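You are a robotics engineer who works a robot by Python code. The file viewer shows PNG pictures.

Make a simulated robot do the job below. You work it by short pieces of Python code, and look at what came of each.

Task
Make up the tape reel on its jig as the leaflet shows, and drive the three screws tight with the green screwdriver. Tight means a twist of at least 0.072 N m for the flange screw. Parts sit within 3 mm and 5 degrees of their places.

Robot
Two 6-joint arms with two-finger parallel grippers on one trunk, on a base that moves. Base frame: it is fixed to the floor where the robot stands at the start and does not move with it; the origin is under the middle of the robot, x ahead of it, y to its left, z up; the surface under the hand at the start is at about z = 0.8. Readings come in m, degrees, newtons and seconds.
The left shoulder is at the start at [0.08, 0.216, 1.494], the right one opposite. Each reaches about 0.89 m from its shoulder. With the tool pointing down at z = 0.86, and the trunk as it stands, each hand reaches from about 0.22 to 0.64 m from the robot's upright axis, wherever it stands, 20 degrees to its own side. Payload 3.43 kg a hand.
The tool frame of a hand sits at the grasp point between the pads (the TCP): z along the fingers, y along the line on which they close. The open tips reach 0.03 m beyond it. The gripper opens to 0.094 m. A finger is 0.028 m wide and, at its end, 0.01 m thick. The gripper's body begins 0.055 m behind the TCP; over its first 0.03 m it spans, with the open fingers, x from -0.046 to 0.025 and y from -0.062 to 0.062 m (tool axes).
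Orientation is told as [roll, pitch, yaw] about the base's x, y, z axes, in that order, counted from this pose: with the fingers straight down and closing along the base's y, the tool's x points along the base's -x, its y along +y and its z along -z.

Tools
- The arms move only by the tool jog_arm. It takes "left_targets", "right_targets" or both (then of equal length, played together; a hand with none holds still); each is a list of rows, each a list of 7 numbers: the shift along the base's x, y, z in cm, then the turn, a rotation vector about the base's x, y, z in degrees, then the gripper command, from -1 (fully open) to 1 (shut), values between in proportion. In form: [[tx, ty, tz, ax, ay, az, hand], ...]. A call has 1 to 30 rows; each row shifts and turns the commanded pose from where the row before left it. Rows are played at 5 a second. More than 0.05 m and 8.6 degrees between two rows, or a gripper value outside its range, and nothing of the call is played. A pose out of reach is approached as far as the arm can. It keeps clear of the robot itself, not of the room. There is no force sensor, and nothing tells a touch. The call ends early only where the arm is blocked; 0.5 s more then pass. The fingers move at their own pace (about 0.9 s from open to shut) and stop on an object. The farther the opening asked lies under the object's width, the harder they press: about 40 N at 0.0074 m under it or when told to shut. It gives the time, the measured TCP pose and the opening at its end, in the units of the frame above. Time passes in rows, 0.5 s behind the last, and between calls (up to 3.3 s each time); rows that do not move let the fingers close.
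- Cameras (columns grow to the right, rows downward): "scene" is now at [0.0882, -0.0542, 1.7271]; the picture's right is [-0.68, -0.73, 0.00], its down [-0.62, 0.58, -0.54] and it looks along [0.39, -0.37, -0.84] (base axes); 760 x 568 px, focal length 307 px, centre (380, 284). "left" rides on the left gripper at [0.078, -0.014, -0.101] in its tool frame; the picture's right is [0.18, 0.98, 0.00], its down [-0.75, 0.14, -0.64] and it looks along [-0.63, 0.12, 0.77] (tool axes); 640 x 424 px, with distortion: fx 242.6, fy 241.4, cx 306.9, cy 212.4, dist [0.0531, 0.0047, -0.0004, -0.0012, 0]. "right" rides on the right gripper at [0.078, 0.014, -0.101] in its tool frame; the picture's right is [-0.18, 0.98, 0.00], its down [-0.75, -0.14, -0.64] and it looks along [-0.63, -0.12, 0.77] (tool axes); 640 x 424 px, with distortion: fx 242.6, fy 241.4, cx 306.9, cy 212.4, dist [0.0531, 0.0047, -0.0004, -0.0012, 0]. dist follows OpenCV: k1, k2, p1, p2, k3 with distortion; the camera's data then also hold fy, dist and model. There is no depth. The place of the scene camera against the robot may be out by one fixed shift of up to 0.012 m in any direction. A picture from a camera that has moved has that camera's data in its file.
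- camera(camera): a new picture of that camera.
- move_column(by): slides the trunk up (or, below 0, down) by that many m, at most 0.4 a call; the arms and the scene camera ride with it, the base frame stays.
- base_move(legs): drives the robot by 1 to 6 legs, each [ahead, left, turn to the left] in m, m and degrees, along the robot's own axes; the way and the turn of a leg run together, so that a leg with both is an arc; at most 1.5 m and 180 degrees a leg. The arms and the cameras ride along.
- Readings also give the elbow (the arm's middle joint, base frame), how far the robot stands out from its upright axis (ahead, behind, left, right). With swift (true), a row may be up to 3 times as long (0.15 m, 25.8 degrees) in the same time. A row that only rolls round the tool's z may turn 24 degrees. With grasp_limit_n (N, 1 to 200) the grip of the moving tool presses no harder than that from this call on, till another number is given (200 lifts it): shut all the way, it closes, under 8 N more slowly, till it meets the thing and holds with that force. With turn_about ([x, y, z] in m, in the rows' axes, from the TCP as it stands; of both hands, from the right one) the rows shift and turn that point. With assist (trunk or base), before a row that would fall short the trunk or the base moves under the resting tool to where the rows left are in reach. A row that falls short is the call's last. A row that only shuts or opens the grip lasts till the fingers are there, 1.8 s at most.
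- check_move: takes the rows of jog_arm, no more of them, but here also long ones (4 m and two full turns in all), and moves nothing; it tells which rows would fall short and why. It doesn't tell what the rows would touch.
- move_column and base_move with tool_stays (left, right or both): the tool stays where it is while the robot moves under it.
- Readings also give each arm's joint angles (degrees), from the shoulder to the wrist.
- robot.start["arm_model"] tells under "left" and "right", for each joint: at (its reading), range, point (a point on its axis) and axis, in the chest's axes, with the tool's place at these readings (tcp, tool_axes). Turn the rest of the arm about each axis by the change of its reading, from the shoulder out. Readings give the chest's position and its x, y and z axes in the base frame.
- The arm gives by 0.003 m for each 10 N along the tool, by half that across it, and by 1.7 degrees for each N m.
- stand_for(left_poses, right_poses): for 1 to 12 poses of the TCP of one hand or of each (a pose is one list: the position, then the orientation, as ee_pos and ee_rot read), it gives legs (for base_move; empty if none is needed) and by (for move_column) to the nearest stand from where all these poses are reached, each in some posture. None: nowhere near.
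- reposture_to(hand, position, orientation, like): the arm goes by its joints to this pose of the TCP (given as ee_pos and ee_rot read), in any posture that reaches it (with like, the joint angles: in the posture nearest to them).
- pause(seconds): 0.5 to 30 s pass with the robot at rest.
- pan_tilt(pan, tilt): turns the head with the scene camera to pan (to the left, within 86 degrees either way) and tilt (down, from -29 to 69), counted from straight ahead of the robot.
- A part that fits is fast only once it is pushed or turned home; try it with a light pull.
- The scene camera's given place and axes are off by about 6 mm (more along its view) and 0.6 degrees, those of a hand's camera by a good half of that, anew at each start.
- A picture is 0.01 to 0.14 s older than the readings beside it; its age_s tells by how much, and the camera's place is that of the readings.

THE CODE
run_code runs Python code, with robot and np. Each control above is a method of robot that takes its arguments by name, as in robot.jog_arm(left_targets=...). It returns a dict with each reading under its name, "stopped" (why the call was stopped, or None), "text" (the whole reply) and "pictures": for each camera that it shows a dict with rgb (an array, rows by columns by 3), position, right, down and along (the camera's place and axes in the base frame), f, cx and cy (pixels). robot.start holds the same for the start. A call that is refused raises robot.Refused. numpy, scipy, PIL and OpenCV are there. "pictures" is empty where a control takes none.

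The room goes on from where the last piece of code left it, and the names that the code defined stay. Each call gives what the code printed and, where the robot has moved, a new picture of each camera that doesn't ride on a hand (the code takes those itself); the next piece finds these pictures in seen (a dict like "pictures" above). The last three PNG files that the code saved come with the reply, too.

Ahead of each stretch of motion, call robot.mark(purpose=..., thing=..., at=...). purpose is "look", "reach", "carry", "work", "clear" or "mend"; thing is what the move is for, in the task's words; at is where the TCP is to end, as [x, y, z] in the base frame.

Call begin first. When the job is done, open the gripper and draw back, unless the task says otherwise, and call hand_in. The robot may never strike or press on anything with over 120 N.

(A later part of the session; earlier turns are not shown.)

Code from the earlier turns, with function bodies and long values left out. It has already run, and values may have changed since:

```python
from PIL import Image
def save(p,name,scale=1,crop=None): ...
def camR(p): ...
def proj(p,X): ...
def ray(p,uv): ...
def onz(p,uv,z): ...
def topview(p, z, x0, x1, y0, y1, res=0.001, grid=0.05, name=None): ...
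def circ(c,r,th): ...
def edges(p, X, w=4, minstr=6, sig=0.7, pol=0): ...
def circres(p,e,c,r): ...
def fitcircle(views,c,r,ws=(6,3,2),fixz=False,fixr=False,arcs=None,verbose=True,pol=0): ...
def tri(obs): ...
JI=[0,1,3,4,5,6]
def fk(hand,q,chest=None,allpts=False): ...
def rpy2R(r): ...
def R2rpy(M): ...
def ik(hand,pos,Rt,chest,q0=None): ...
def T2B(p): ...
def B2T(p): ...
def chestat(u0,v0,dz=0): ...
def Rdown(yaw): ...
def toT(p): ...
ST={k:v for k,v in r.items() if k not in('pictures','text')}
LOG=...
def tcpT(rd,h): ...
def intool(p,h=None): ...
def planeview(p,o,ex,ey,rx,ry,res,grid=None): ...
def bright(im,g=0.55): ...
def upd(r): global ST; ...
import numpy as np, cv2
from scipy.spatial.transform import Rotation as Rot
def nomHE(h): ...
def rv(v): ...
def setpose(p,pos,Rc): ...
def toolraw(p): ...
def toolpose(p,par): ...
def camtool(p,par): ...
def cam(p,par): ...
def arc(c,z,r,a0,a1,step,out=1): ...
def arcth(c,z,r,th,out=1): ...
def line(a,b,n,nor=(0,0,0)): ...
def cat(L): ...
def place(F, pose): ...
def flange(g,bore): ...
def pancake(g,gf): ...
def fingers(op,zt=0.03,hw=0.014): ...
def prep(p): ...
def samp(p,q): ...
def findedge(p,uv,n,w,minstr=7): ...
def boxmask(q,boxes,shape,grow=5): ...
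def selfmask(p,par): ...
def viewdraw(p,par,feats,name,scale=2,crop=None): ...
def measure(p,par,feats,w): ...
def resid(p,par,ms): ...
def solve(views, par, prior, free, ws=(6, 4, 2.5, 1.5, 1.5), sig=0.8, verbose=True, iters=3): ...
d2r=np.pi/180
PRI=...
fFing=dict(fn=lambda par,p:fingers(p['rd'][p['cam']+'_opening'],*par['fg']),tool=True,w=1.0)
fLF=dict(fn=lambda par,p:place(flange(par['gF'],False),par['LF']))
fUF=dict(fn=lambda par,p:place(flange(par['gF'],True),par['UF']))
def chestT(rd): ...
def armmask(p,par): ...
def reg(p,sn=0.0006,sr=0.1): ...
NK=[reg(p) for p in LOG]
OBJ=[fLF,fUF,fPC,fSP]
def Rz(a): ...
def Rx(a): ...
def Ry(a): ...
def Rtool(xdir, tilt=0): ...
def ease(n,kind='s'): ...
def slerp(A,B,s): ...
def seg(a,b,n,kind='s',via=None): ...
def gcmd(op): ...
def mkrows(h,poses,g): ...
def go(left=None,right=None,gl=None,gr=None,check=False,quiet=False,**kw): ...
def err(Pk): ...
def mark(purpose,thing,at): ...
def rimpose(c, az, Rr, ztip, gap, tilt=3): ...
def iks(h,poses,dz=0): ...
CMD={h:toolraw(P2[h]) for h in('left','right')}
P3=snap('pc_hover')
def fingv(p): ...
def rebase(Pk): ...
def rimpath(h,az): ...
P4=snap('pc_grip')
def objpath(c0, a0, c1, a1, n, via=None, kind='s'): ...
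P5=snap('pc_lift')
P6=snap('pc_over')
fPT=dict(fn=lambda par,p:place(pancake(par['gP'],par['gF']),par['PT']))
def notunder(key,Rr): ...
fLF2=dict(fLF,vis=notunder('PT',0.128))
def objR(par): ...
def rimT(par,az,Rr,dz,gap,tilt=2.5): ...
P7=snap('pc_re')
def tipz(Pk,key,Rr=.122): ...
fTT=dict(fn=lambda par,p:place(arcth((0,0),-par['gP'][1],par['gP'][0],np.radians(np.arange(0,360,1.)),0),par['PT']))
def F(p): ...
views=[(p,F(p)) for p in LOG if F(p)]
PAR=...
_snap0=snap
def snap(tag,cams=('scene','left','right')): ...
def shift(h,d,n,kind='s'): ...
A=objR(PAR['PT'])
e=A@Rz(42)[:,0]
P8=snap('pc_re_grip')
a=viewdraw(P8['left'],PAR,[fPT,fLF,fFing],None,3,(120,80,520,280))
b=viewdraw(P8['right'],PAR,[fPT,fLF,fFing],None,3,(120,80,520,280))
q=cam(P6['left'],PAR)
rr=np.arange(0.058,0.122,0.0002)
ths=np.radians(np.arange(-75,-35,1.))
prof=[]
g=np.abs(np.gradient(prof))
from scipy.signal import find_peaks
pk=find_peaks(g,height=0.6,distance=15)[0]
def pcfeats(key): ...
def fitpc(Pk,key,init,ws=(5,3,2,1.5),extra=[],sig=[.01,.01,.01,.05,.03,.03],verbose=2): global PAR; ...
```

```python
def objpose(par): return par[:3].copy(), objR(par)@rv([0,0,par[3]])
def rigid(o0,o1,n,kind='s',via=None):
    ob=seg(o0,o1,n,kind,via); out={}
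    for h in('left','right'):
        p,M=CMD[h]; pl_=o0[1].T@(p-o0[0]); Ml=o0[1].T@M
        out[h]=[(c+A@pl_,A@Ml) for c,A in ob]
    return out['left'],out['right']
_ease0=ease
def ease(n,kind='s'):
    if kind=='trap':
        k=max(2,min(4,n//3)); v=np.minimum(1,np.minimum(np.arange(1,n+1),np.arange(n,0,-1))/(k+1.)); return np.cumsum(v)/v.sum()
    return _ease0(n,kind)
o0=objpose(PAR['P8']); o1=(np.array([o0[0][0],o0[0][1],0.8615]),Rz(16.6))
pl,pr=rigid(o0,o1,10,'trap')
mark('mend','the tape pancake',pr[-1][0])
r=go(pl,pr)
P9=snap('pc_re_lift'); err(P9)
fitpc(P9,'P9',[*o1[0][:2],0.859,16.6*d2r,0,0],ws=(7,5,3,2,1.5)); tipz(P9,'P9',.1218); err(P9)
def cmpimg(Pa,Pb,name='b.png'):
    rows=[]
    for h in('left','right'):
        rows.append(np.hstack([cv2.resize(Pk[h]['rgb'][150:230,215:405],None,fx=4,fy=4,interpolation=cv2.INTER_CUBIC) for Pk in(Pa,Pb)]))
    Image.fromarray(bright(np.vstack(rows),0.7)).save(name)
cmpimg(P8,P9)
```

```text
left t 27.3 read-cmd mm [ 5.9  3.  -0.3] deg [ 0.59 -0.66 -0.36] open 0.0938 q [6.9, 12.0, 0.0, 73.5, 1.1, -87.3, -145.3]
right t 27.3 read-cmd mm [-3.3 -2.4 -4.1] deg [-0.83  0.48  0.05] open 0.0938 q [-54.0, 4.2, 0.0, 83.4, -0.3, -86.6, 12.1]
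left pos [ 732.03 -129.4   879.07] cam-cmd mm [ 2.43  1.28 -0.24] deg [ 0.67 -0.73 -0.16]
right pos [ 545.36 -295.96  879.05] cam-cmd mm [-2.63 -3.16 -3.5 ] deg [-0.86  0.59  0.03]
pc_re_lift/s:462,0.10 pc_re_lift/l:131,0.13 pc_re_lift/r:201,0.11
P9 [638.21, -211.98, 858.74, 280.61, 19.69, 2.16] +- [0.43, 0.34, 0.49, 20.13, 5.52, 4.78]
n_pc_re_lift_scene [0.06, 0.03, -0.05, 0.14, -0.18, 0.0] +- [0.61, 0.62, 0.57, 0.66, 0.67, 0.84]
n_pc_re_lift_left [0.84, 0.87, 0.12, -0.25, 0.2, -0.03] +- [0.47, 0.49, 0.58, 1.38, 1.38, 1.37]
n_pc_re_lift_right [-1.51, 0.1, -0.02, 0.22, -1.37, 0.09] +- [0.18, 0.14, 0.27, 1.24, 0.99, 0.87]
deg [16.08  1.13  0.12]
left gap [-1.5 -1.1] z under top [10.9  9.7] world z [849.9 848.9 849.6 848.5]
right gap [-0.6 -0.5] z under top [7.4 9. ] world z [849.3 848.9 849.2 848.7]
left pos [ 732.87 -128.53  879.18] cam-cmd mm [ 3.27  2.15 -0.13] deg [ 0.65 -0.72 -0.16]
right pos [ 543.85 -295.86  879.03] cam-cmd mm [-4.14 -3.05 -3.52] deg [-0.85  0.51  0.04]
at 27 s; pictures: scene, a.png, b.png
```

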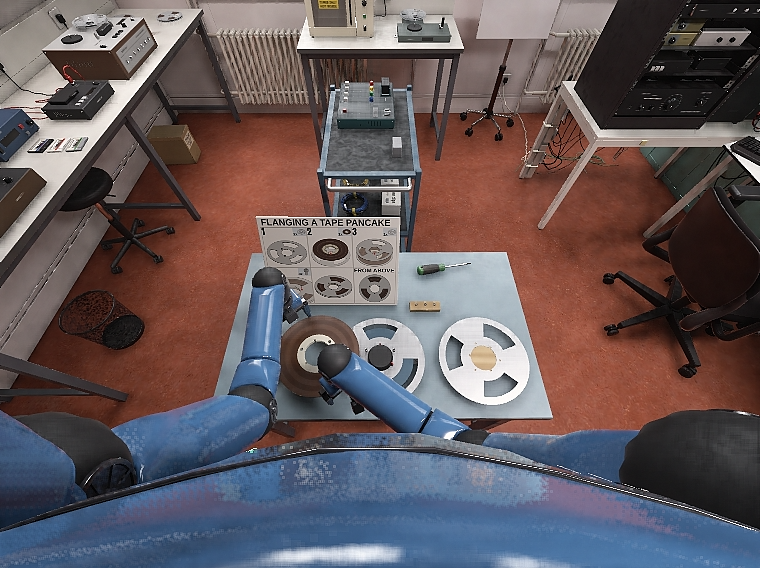

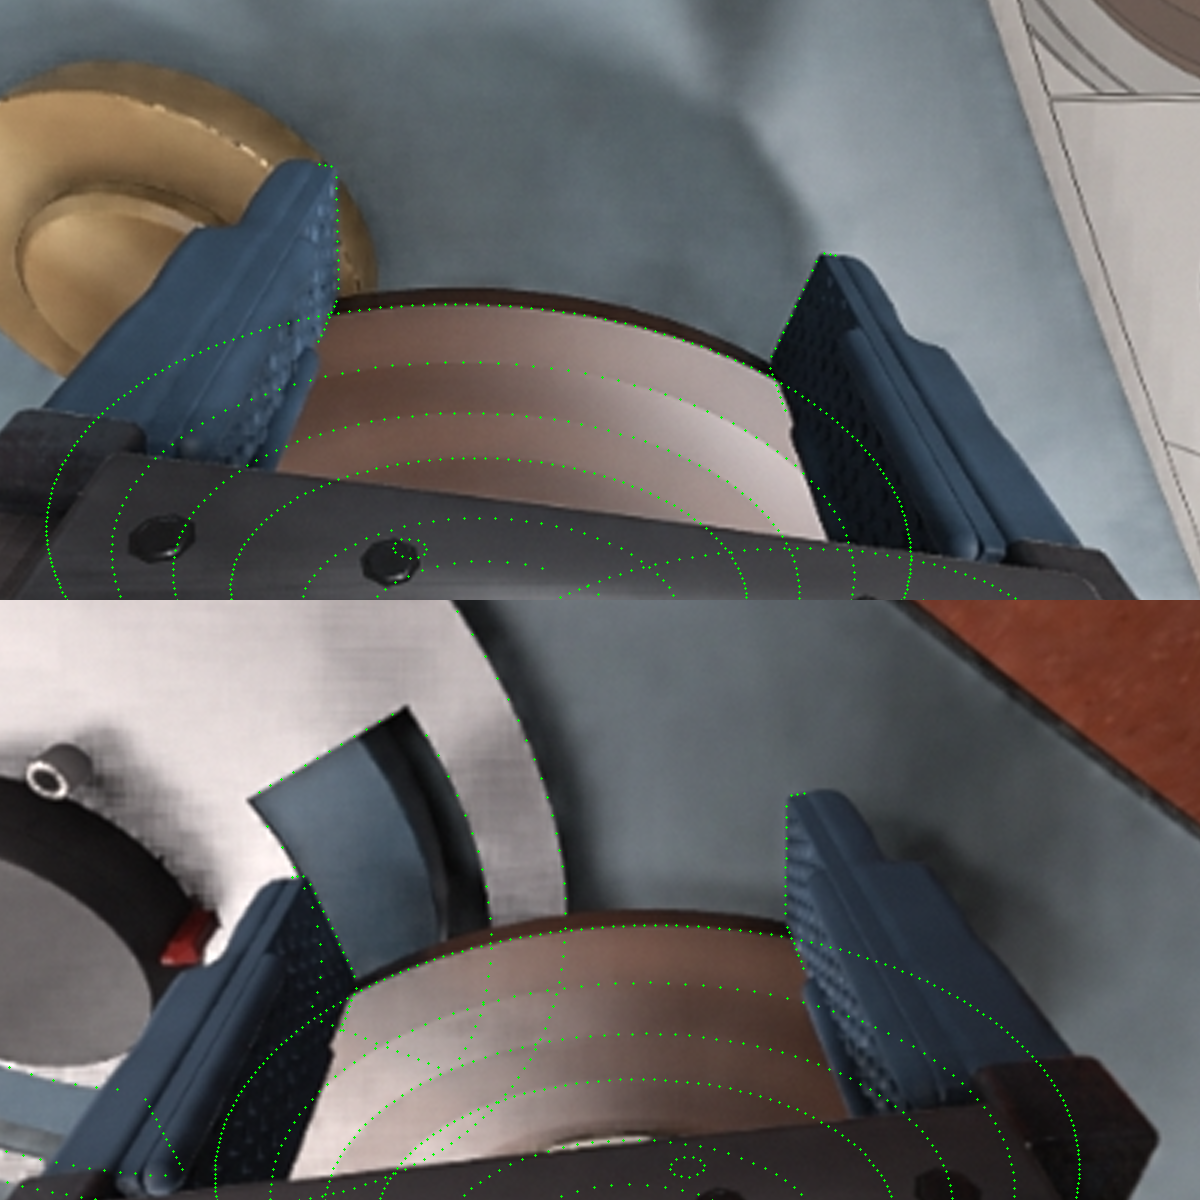

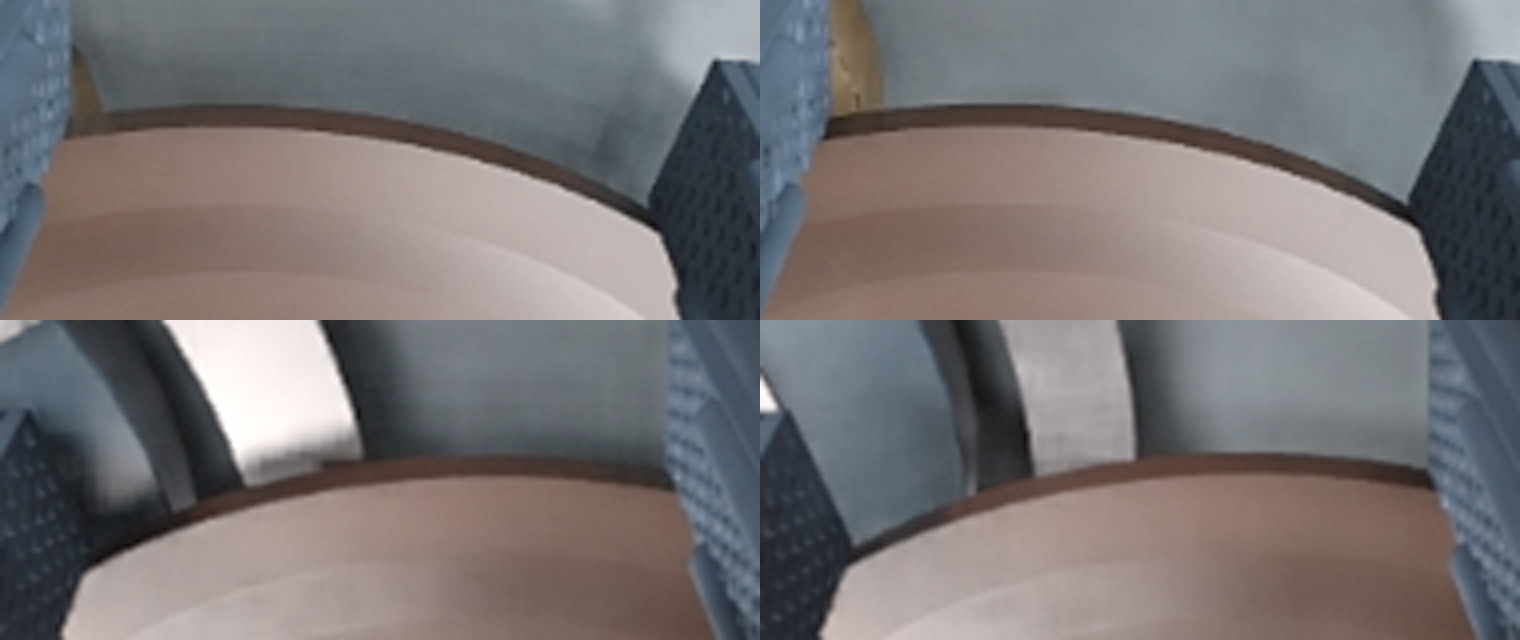

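```python
JG=PAR['LF'][:2].copy()
o0=(PAR['P9'][:3].copy(),objR(PAR['P9'])@Rz(16.6)); mid=(o0[0][:2]+JG)/2
o1=(np.array([*mid,0.859]),Rz(8.3))
pl,pr=rigid(o0,o1,16,'trap')
mark('carry','the tape pancake',pr[-1][0]+[0,-0.09,-0.03])
r=go(pl,pr)
P10=snap('pc_half'); err(P10)
fitpc(P10,'P10',[*o1[0],8.3*d2r,0,0],ws=(7,5,3,2,1.5)); tipz(P10,'P10',.1218); err(P10)
cmpimg(P9,P10)
```

```text
left t 30.9 read-cmd mm [4.8 3.3 0.5] deg [ 0.32 -0.8  -0.09] open 0.0938 q [-6.5, 13.8, 0.0, 70.8, 2.6, -86.2, -140.1]
right t 30.9 read-cmd mm [-3.9 -2.3 -3.1] deg [-0.67  0.7   0.23] open 0.0938 q [-48.0, -6.0, 0.0, 94.9, -0.9, -88.9, 14.3]
left pos [ 743.28 -232.47  877.59] cam-cmd mm [ 4.56  2.54 -0.57] deg [ 0.23 -0.92  0.11]
right pos [ 532.58 -372.12  880.26] cam-cmd mm [-3.04 -2.99 -3.94] deg [-0.73  0.75  0.25]
pc_half/s:429,0.10 pc_half/l:149,0.09 pc_half/r:207,0.10
P10 [637.72, -302.27, 856.36, 147.64, 19.52, 10.81] +- [0.4, 0.31, 0.41, 19.78, 5.66, 4.79]
n_pc_half_scene [0.11, 0.01, -0.14, 0.14, -0.2, -0.41] +- [0.61, 0.62, 0.59, 0.68, 0.68, 0.94]
n_pc_half_left [0.54, 0.64, 0.24, -0.47, -0.14, 1.08] +- [0.42, 0.47, 0.49, 0.94, 1.35, 0.98]
n_pc_half_right [-0.95, 0.2, 0.11, 0.09, -0.1, -0.54] +- [0.19, 0.18, 0.31, 1.23, 1.22, 1.19]
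deg [8.46 1.12 0.62]
left gap [-0.8 -0.2] z under top [9.9 6.1] world z [847.7 846.3 849.4 848. ]
right gap [0.2 0.5] z under top [3.9 7.5] world z [851.2 851.1 849.7 849.6]
left pos [ 743.82 -231.83  877.83] cam-cmd mm [ 5.1   3.18 -0.33] deg [ 0.21 -0.92  0.17]
right pos [ 531.62 -371.92  880.37] cam-cmd mm [-3.99 -2.78 -3.82] deg [-0.73  0.74  0.22]
at 31 s; pictures: scene, a.png, b.png
```

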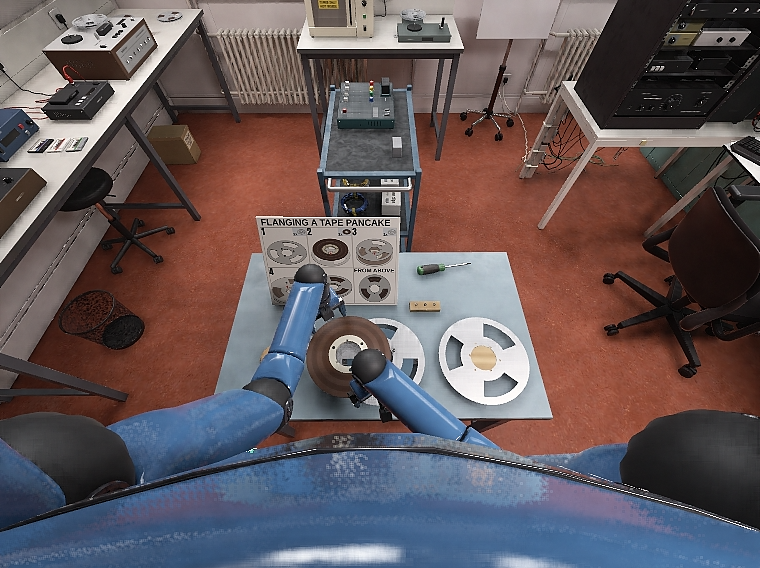

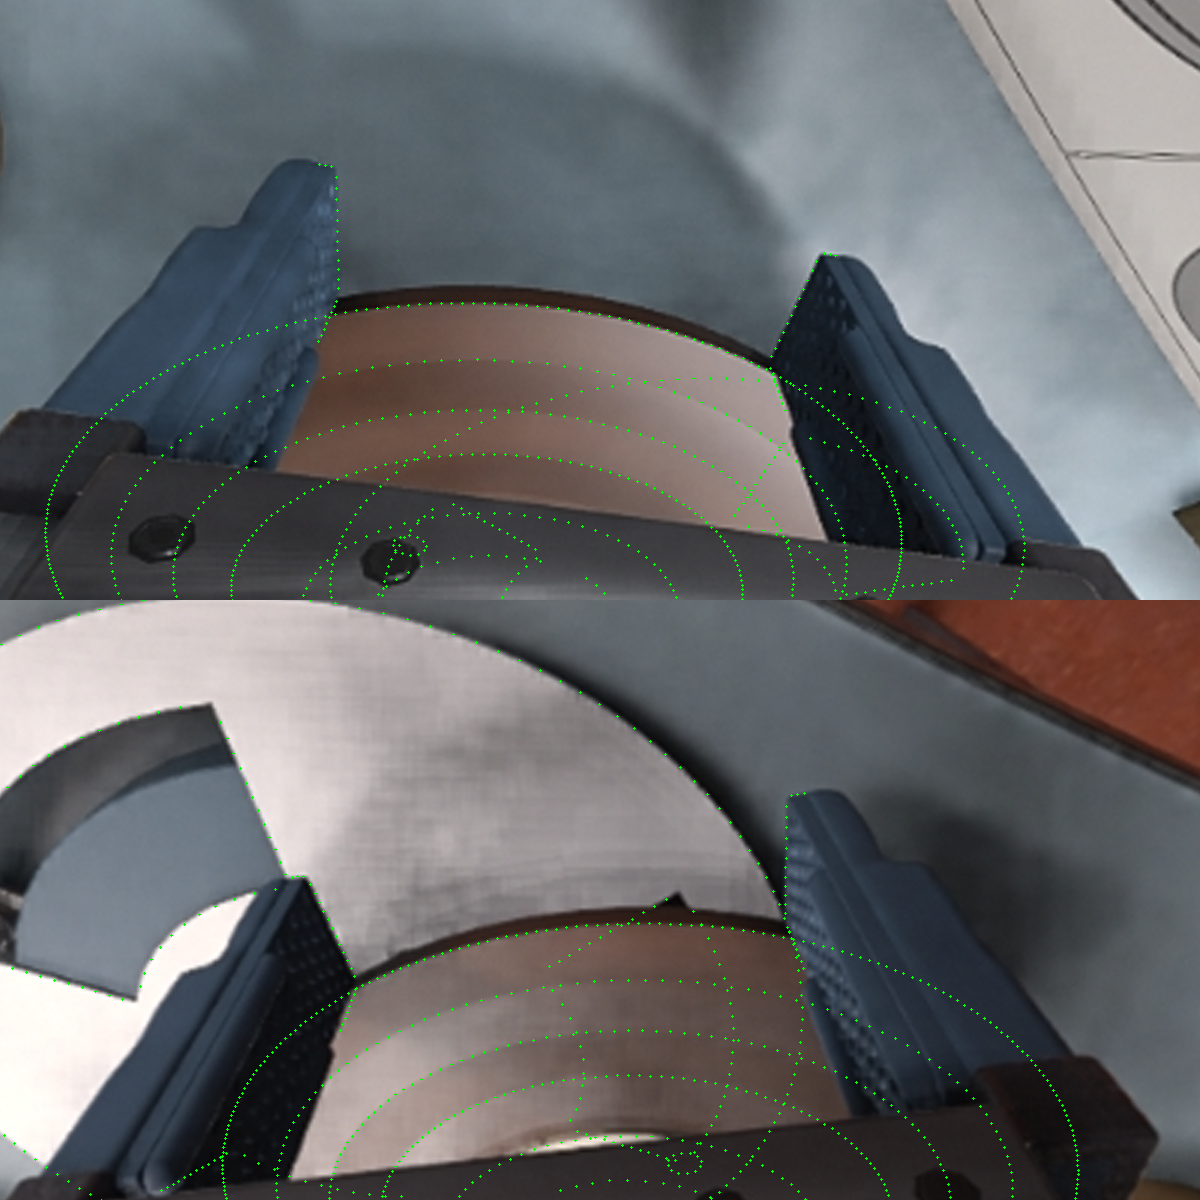

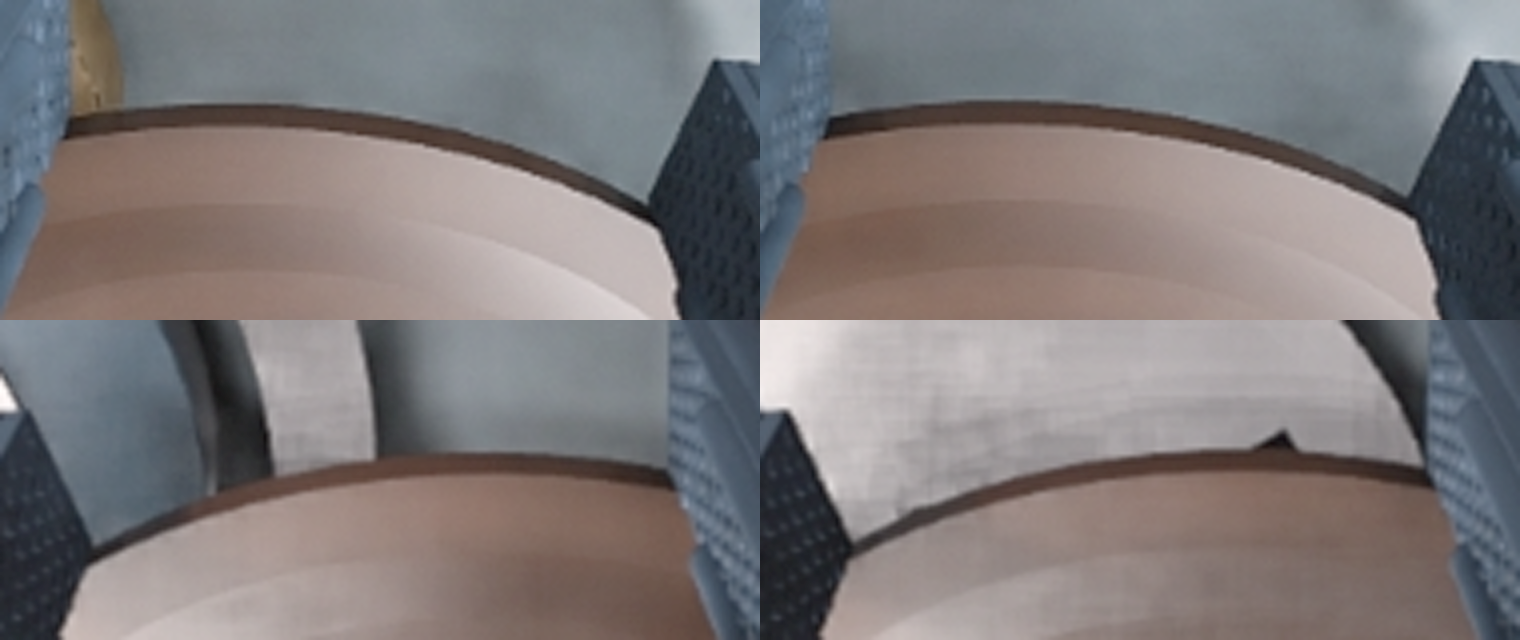

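```python
def jac(h,q,ch,pt=None):
    p0,M0=fk(h,q,ch); J=np.zeros((6,6))
    for k,j in enumerate(JI):
        qq=np.array(q,float); qq[j]+=0.01; p,M=fk(h,qq,ch); w=Rot.from_matrix(M@M0.T).as_rotvec()
        d=p-p0
        if pt is not None: d=d+np.cross(w,M0@np.array(pt))
        J[:,k]=np.r_[d,w]/np.radians(0.01)
    return J
ch=chestT(ST); chs=[chestT(Pk['left']['rd']) for Pk in(P3,P4,P5,P6,P7,P8,P9,P10)]
for c in chs: print(np.round(c[0]*1000,1),np.round(np.degrees(Rot.from_matrix(c[1]).as_rotvec()),3))
chm=(np.mean([c[0] for c in chs],0),Rot.from_matrix([c[1] for c in chs]).mean().as_matrix())
for nm,Pk,az in(('P8',P8,42),('P9',P9,42),('P10',P10,33.7)):
    for h,s in(('left',1),('right',-1)):
        p=Pk[h]; q=np.array(p['rd'][h+'_joint angles']); qc,e=ik(h,*p['cmd'][h],chm,q)
        J=jac(h,q,chm,(-.014,0,.028)); f=np.r_[s*Rz(az)[:,0],0,0,0]
        print(nm,h,'dq',np.round((q-qc)[JI],2),'tau/N',np.round(J.T@f,3),'tau/Nz',np.round(J.T@[0,0,-1,0,0,0],3), 'fk-cmd',np.round((fk(h,q,chm)[0]-p['cmd'][h][0])*1000,1))
```

```text
[ 238.9 -388.1 1493.2] [-0.01   0.01  -0.092]
[ 238.7 -388.  1493.2] [-0.016  0.006 -0.092]
[ 238.6 -388.  1493.7] [-0.024  0.034 -0.092]
[ 238.3 -388.8 1493.3] [ 0.005  0.007 -0.092]
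[ 237.9 -388.1 1493.5] [ 0.017 -0.012 -0.097]
[ 236.3 -389.2 1492.8] [ 0.029 -0.063 -0.092]
[ 239.3 -386.7 1494.6] [-0.013  0.024 -0.092]
[ 239.3 -386.9 1494.6] [-0.005  0.029 -0.092]
P8 left dq [ 0.46  0.49 -0.31 -0.22  0.4  -0.5 ] tau/N [ 0.243  0.537  0.258 -0.137  0.188 -0.   ] tau/Nz [ 0.    -0.406 -0.291 -0.004  0.016  0.   ] fk-cmd [4.8 4.6 1.9]
P8 right dq [-0.73 -0.11  0.48 -0.9  -1.46  0.86] tau/N [-0.077 -0.658 -0.306  0.046 -0.227 -0.   ] tau/Nz [-0.    -0.397 -0.336  0.003 -0.027  0.   ] fk-cmd [-3.9 -2.2  1.6]
P9 left dq [ 0.21  0.41 -0.33 -0.51  0.77 -0.37] tau/N [ 0.244  0.524  0.24  -0.134  0.19  -0.   ] tau/Nz [ 0.    -0.407 -0.295 -0.013  0.019  0.   ] fk-cmd [5.2 4.  1.1]
P9 right dq [-0.34 -0.06 -0.39 -0.11 -0.46  0.27] tau/N [-0.078 -0.628 -0.277  0.048 -0.228  0.   ] tau/Nz [-0.    -0.397 -0.333  0.004 -0.018 -0.   ] fk-cmd [-3.9 -2.1 -2.7]
P10 left dq [ 0.44  0.27 -0.13 -0.38  0.66 -0.33] tau/N [ 0.285  0.49   0.228 -0.149  0.178 -0.   ] tau/Nz [ 0.    -0.418 -0.296 -0.02   0.017 -0.   ] fk-cmd [5.2 4.1 1.2]
P10 right dq [-0.17 -0.04 -0.44  0.11 -0.56  0.  ] tau/N [-0.074 -0.621 -0.267  0.057 -0.226 -0.   ] tau/Nz [-0.    -0.329 -0.33   0.007 -0.014 -0.   ] fk-cmd [-3.9 -2.3 -2.7]
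at 31 s; pictures: none, as the robot has not moved
```

```python
A=objR(PAR['PT']); e=A@Rz(42)[:,0]
c7={'left':(P8['left']['cmd']['left'][0]+e*0.0094,P8['left']['cmd']['left'][1]),'right':(P8['left']['cmd']['right'][0]-e*0.012+[0,0,0.001],P8['left']['cmd']['right'][1])}
for h in('left','right'):
    q=np.array(P7[h]['rd'][h+'_joint angles']); qc,_=ik(h,*c7[h],chm,q); print('P7',h,np.round((q-qc)[JI],2),np.round((fk(h,q,chm)[0]-c7[h][0])*1000,1))
# first grip
off={'left':np.array([0,0,0]),'right':np.array([0,0,0])}
pc0=np.array([0.63473,-0.08387])
for nm,Pk,dz in(('P4',P4,0),('P5',P5,0.038)):
    for h,az in(('left',85),('right',-95)):
        c=rimpose(pc0,az,.122,.819+dz,-.0035); q=np.array(Pk[h]['rd'][h+'_joint angles']); qc,_=ik(h,*c,chm,q)
        J=jac(h,q,chm,(-.014,0,.028)); print(nm,h,np.round((q-qc)[JI],2),np.round(J.T@np.r_[Rz(az)[:,0],0,0,0],3),np.round((fk(h,q,chm)[0]-c[0])*1000,1))
for h,az in(('left',59.97),('right',239.97)):
    c=rimpose([0.63517,-0.39323],az,.122,.819+0.032,-.0035); q=np.array(P6[h]['rd'][h+'_joint angles']); qc,_=ik(h,*c,chm,q)
    print('P6',h,np.round((q-qc)[JI],2),np.round((fk(h,q,chm)[0]-c[0])*1000,1))
save(P10['scene'],'b.png',8,(295,295,435,420))
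save(P10['right'],'a.png',2.5,(0,0,640,300))
```

```text
P7 left [ 0.3   0.41 -0.57  0.21 -0.18  0.04] [0.8 1.6 0.1]
P7 right [-0.47  0.17  0.12 -0.77 -0.09  0.58] [1.  2.  1.8]
P4 left [ 0.25  0.41 -0.23 -0.13  0.04 -0.41] [ 0.309  0.427  0.203 -0.177  0.149 -0.   ] [1.8 3.9 1.6]
P4 right [ 0.08 -0.13  0.14 -0.18 -0.2   0.04] [ 0.271 -0.562 -0.309 -0.121 -0.192 -0.   ] [ 0.1 -1.9 -0.5]
P5 left [ 0.05  0.32 -0.3  -0.31  0.19 -0.31] [ 0.308  0.402  0.177 -0.179  0.147 -0.   ] [1.5 2.8 0.5]
P5 right [ 0.08  0.1  -0.68 -0.29  0.08  0.14] [ 0.271 -0.532 -0.27  -0.126 -0.193  0.   ] [-0.  -2.7 -2.9]
P6 left [ 0.08  0.04  0.08 -0.1  -0.02 -0.31] [1.  0.7 0.7]
P6 right [-0.15  0.06 -0.06  0.08  0.1   0.22] [ 0.3  1.2 -0.1]
at 31 s; pictures: b.png, a.png
```

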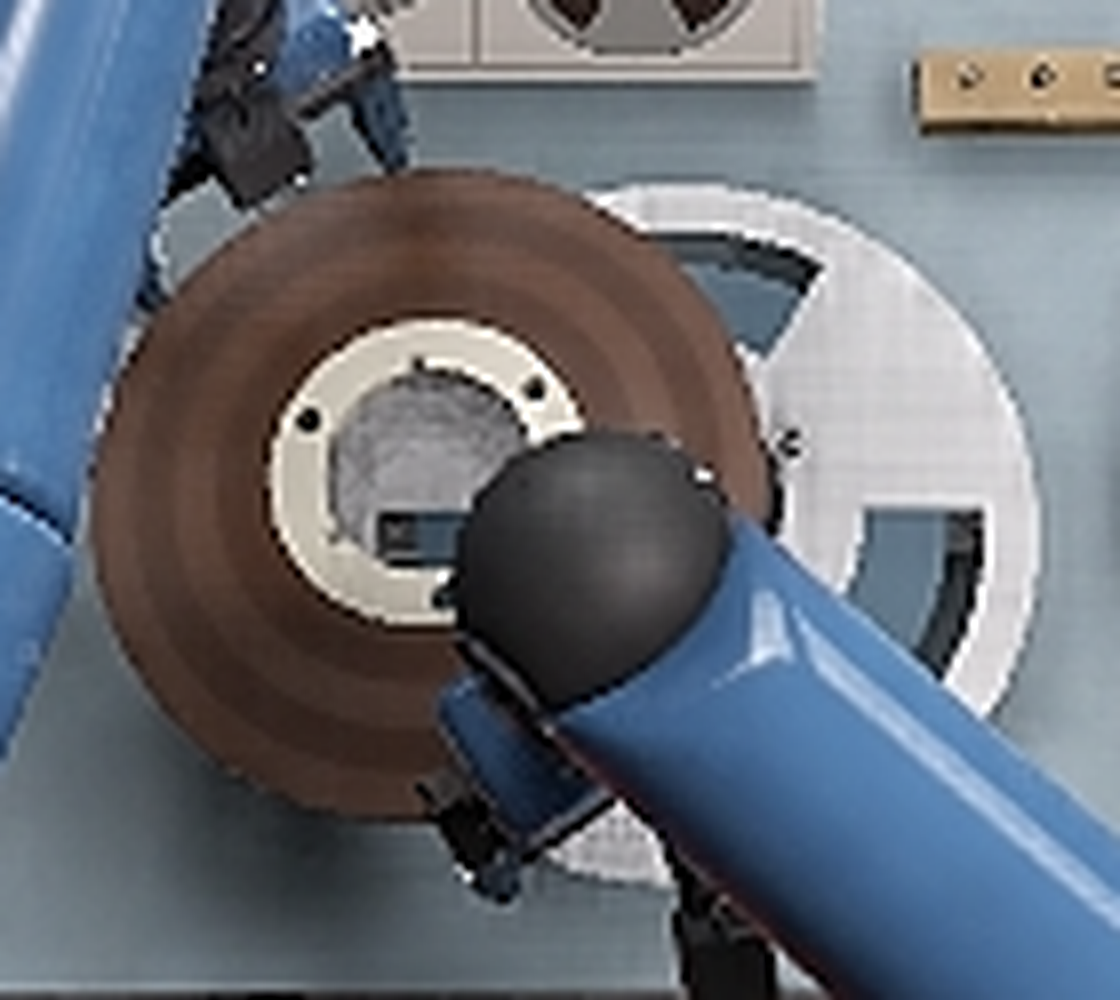

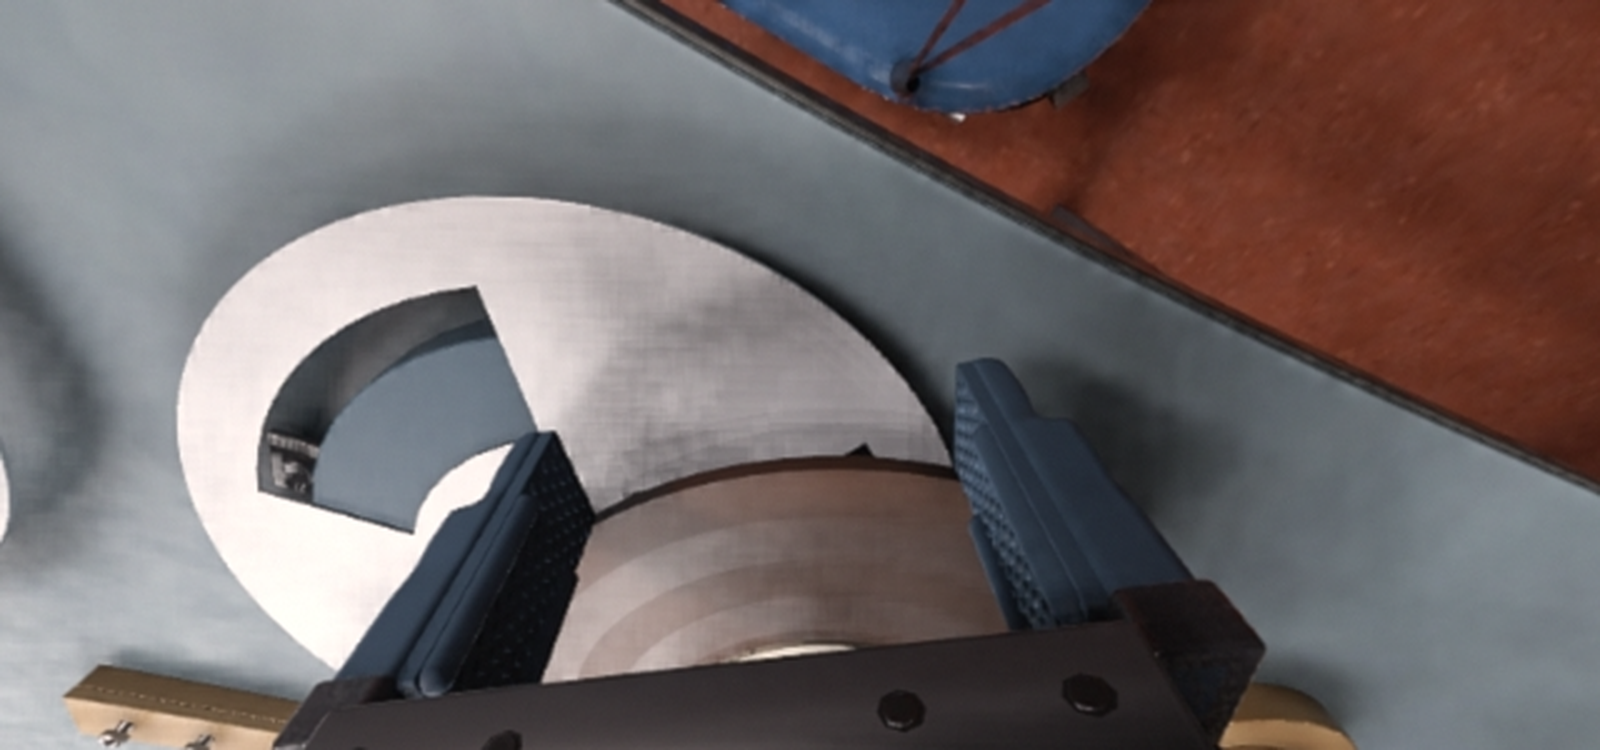

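```python
def handrigid(c,w,d,n,kind='s'):
    # turn both hands by rotvec w (deg) about point c, and shift by d
    o0=(np.array(c,float),np.eye(3)); o1=(o0[0]+np.array(d,float),rv(np.radians(w))); return rigid(o0,o1,n,kind)
e=Rz(33.7)[:,0]; t=Rz(33.7)[:,1]
c=PAR['P10'][:3]+t*0.047
pl,pr=handrigid(c,e*np.degrees(4/94),[0,-0.006,-0.008],7)
mark('mend','the tape pancake',pr[-1][0])
r=go(pl,pr)
P11=snap('pc_rest'); 
fitpc(P11,'P11',[0.6377,-0.308,0.8506,8.3*d2r,0.01,0.01],ws=(7,5,3,2,1.5)); tipz(P11,'P11',.1218); err(P11)
cmpimg(P10,P11)
```

```text
left t 32.5 read-cmd mm [5.6 3.4 1.5] deg [-0.04 -1.05 -0.23] open 0.0938 q [-8.1, 15.3, 0.0, 67.0, 1.1, -85.2, -138.5]
right t 32.5 read-cmd mm [-2.6 -1.2  0.3] deg [-1.39  0.09  0.27] open 0.0938 q [-46.2, -6.7, 0.0, 94.2, 0.5, -86.9, 12.4]
pc_rest/s:426,0.10 pc_rest/l:152,0.09 pc_rest/r:172,0.10
P11 [637.44, -307.76, 850.4, 150.74, 3.43, 2.22] +- [0.41, 0.35, 0.42, 21.4, 6.15, 4.92]
n_pc_rest_scene [0.07, 0.04, -0.07, 0.17, -0.1, -0.27] +- [0.61, 0.62, 0.59, 0.68, 0.68, 0.94]
n_pc_rest_left [1.07, 0.61, 0.65, -1.6, -0.4, 2.41] +- [0.42, 0.47, 0.49, 0.94, 1.35, 0.99]
n_pc_rest_right [-1.36, 0.0, -1.17, 0.88, 0.59, -0.6] +- [0.19, 0.19, 0.33, 1.26, 1.24, 1.21]
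deg [8.64 0.2  0.13]
left gap [-1.  -0.3] z under top [ 9.7 10.9] world z [840.9 839.5 839.3 837.9]
right gap [0.2 0.1] z under top [8.1 7.5] world z [842.1 841.9 843.1 842.9]
left pos [ 744.37 -238.8   869.37] cam-cmd mm [5.16 2.95 1.23] deg [-0.15 -1.09 -0.03]
right pos [ 532.05 -378.2   872.49] cam-cmd mm [-4.2  -2.12 -1.72] deg [-1.42  0.12  0.15]
at 33 s; pictures: scene, a.png, b.png
```

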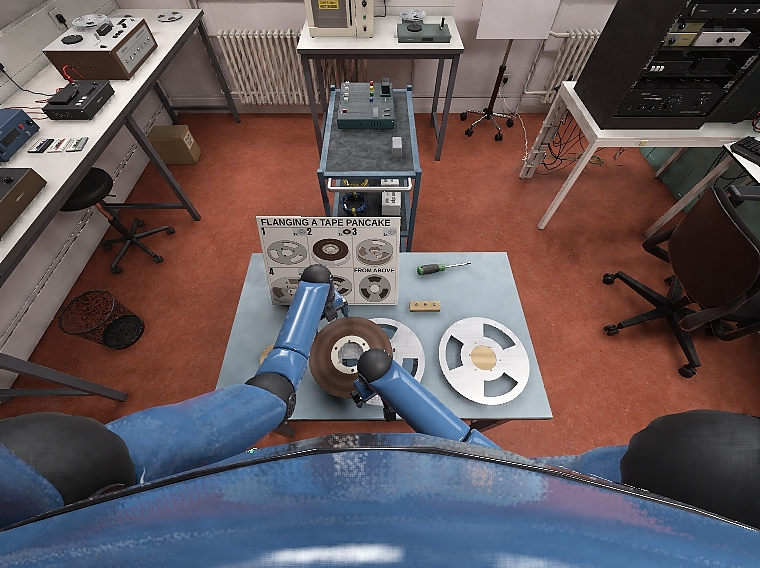

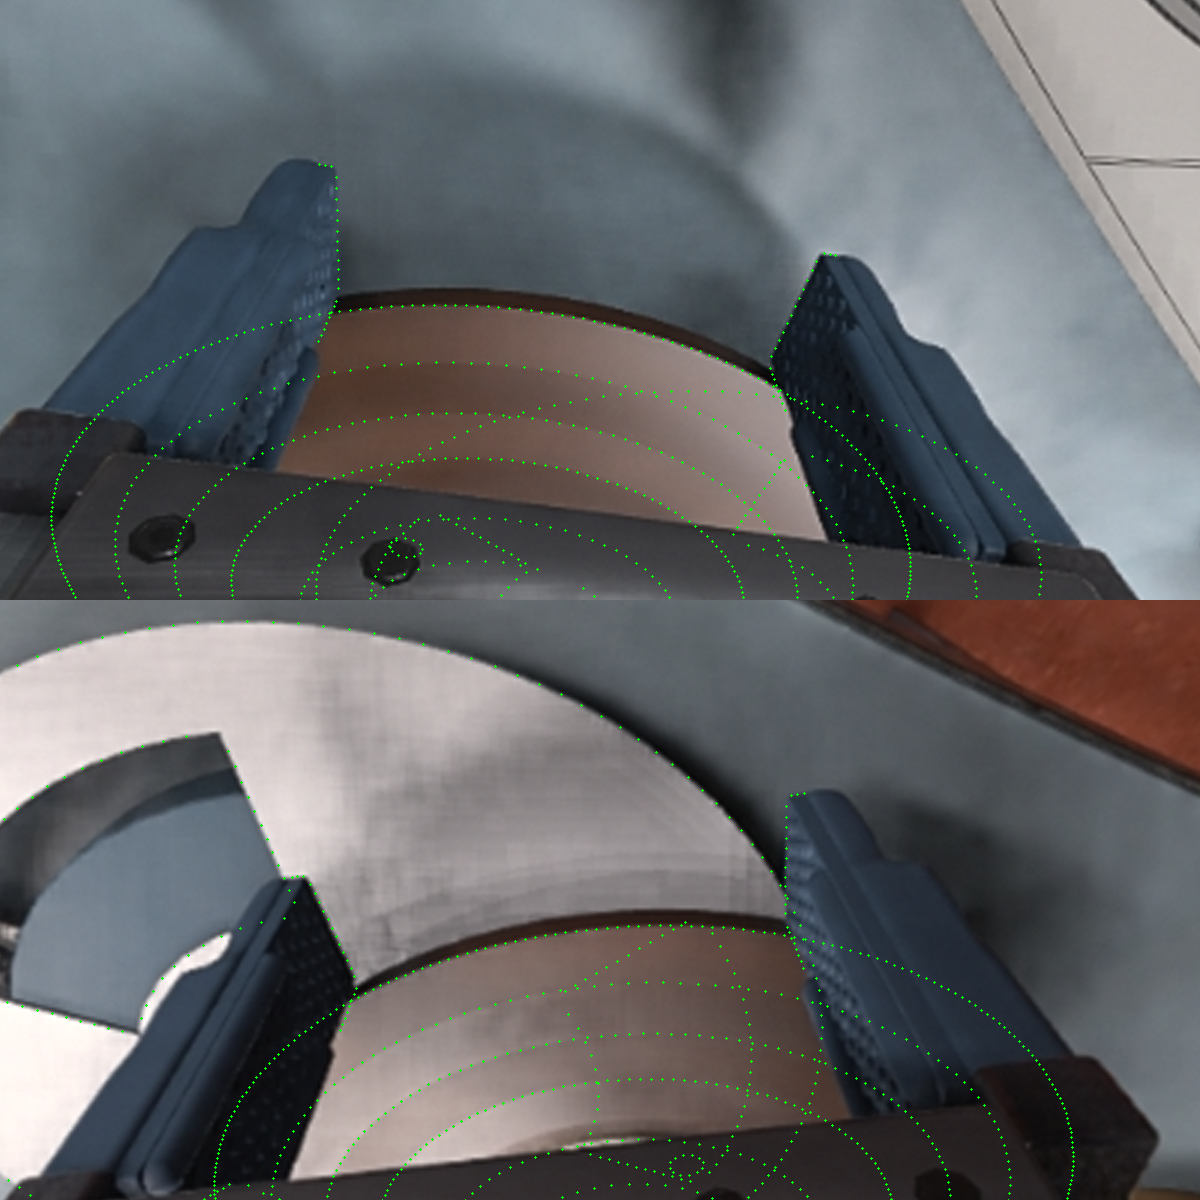

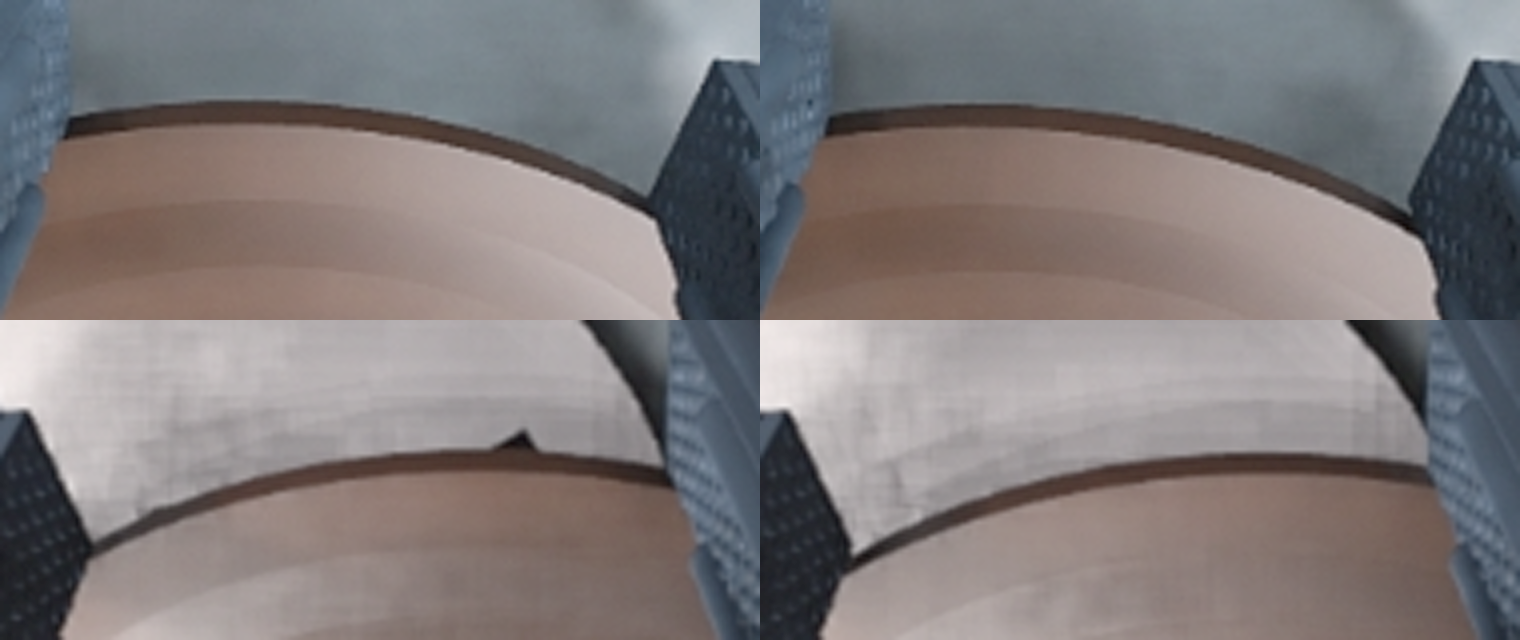

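```python
def tiltabout(pose,deg,loc=(-0.014,0,0.03)):
    p,M=pose; c=p+M@np.array(loc); N=M@Ry(-deg); return c-N@np.array(loc),N
tl=tiltabout(CMD['left'],0.5); tr=tiltabout(CMD['right'],2.0)
tl=(tl[0]-e*0.004+[0,0,-0.001],tl[1]); tr=(tr[0]+e*0.004+[0,0,0.0015],tr[1])
sl=seg(CMD['left'],tl,4); sr=seg(CMD['right'],tr,4)
keep=dict(CMD); CMD['left'],CMD['right']=tl,tr
o0=(np.array([0.6374,-0.3078,0.8504]),Rz(8.3)); o1=(np.array([*JG,0.851]),Rz(0))
pl,pr=rigid(o0,o1,16,'trap'); CMD.update(keep)
mark('carry','the tape pancake',pr[-1][0]+[0,0,-0.022])
r=go(sl+pl,sr+pr)
P12=snap('pc_on'); 
fitpc(P12,'P12',[*JG,0.850,0,0,0],ws=(7,5,3,2,1.5)); tipz(P12,'P12',.1218); err(P12)
cmpimg(P11,P12)
viewdraw(P12['scene'],PAR,[],'c.png',12,(340,318,420,398));
```

```text
left t 36.9 read-cmd mm [8.4 3.6 1.9] deg [ 0.78 -1.46 -0.08] open 0.0938 q [-20.9, 21.9, 0.0, 57.1, 0.6, -82.0, -134.0]
right t 36.9 read-cmd mm [-6.3 -3.5 -5.3] deg [-1.21  1.36  0.33] open 0.0938 q [-36.8, -16.2, 0.0, 102.2, 0.9, -84.3, 11.2]
pc_on/s:415,0.10 pc_on/l:203,0.08 pc_on/r:169,0.10
P12 [634.59, -394.09, 849.1, 1.88, -0.66, -0.79] +- [0.36, 0.32, 0.24, 15.41, 5.44, 4.73]
n_pc_on_scene [0.1, 0.01, -0.07, 0.2, -0.21, -0.56] +- [0.61, 0.62, 0.59, 0.71, 0.71, 1.04]
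n_pc_on_left [1.65, 0.48, -0.43, -0.62, -0.46, 1.18] +- [0.25, 0.36, 0.39, 0.84, 1.31, 0.8]
n_pc_on_right [-0.57, 0.03, -0.67, 0.47, 0.42, -0.96] +- [0.31, 0.25, 0.34, 1.17, 1.18, 1.07]
deg [ 0.11 -0.04 -0.05]
left gap [0.  0.2] z under top [ 8.3 11.2] world z [840.8 839.5 838.  836.8]
right gap [0.2 0.3] z under top [8.9 7. ] world z [840.1 839.4 842.  841.3]
left pos [ 750.76 -340.66  868.72] cam-cmd mm [8.99 3.62 1.12] deg [ 0.67 -1.52 -0.02]
right pos [ 519.69 -449.25  870.72] cam-cmd mm [-7.91 -4.23 -5.07] deg [-1.27  1.37  0.32]
at 37 s; pictures: scene, a.png, b.png, c.png
```

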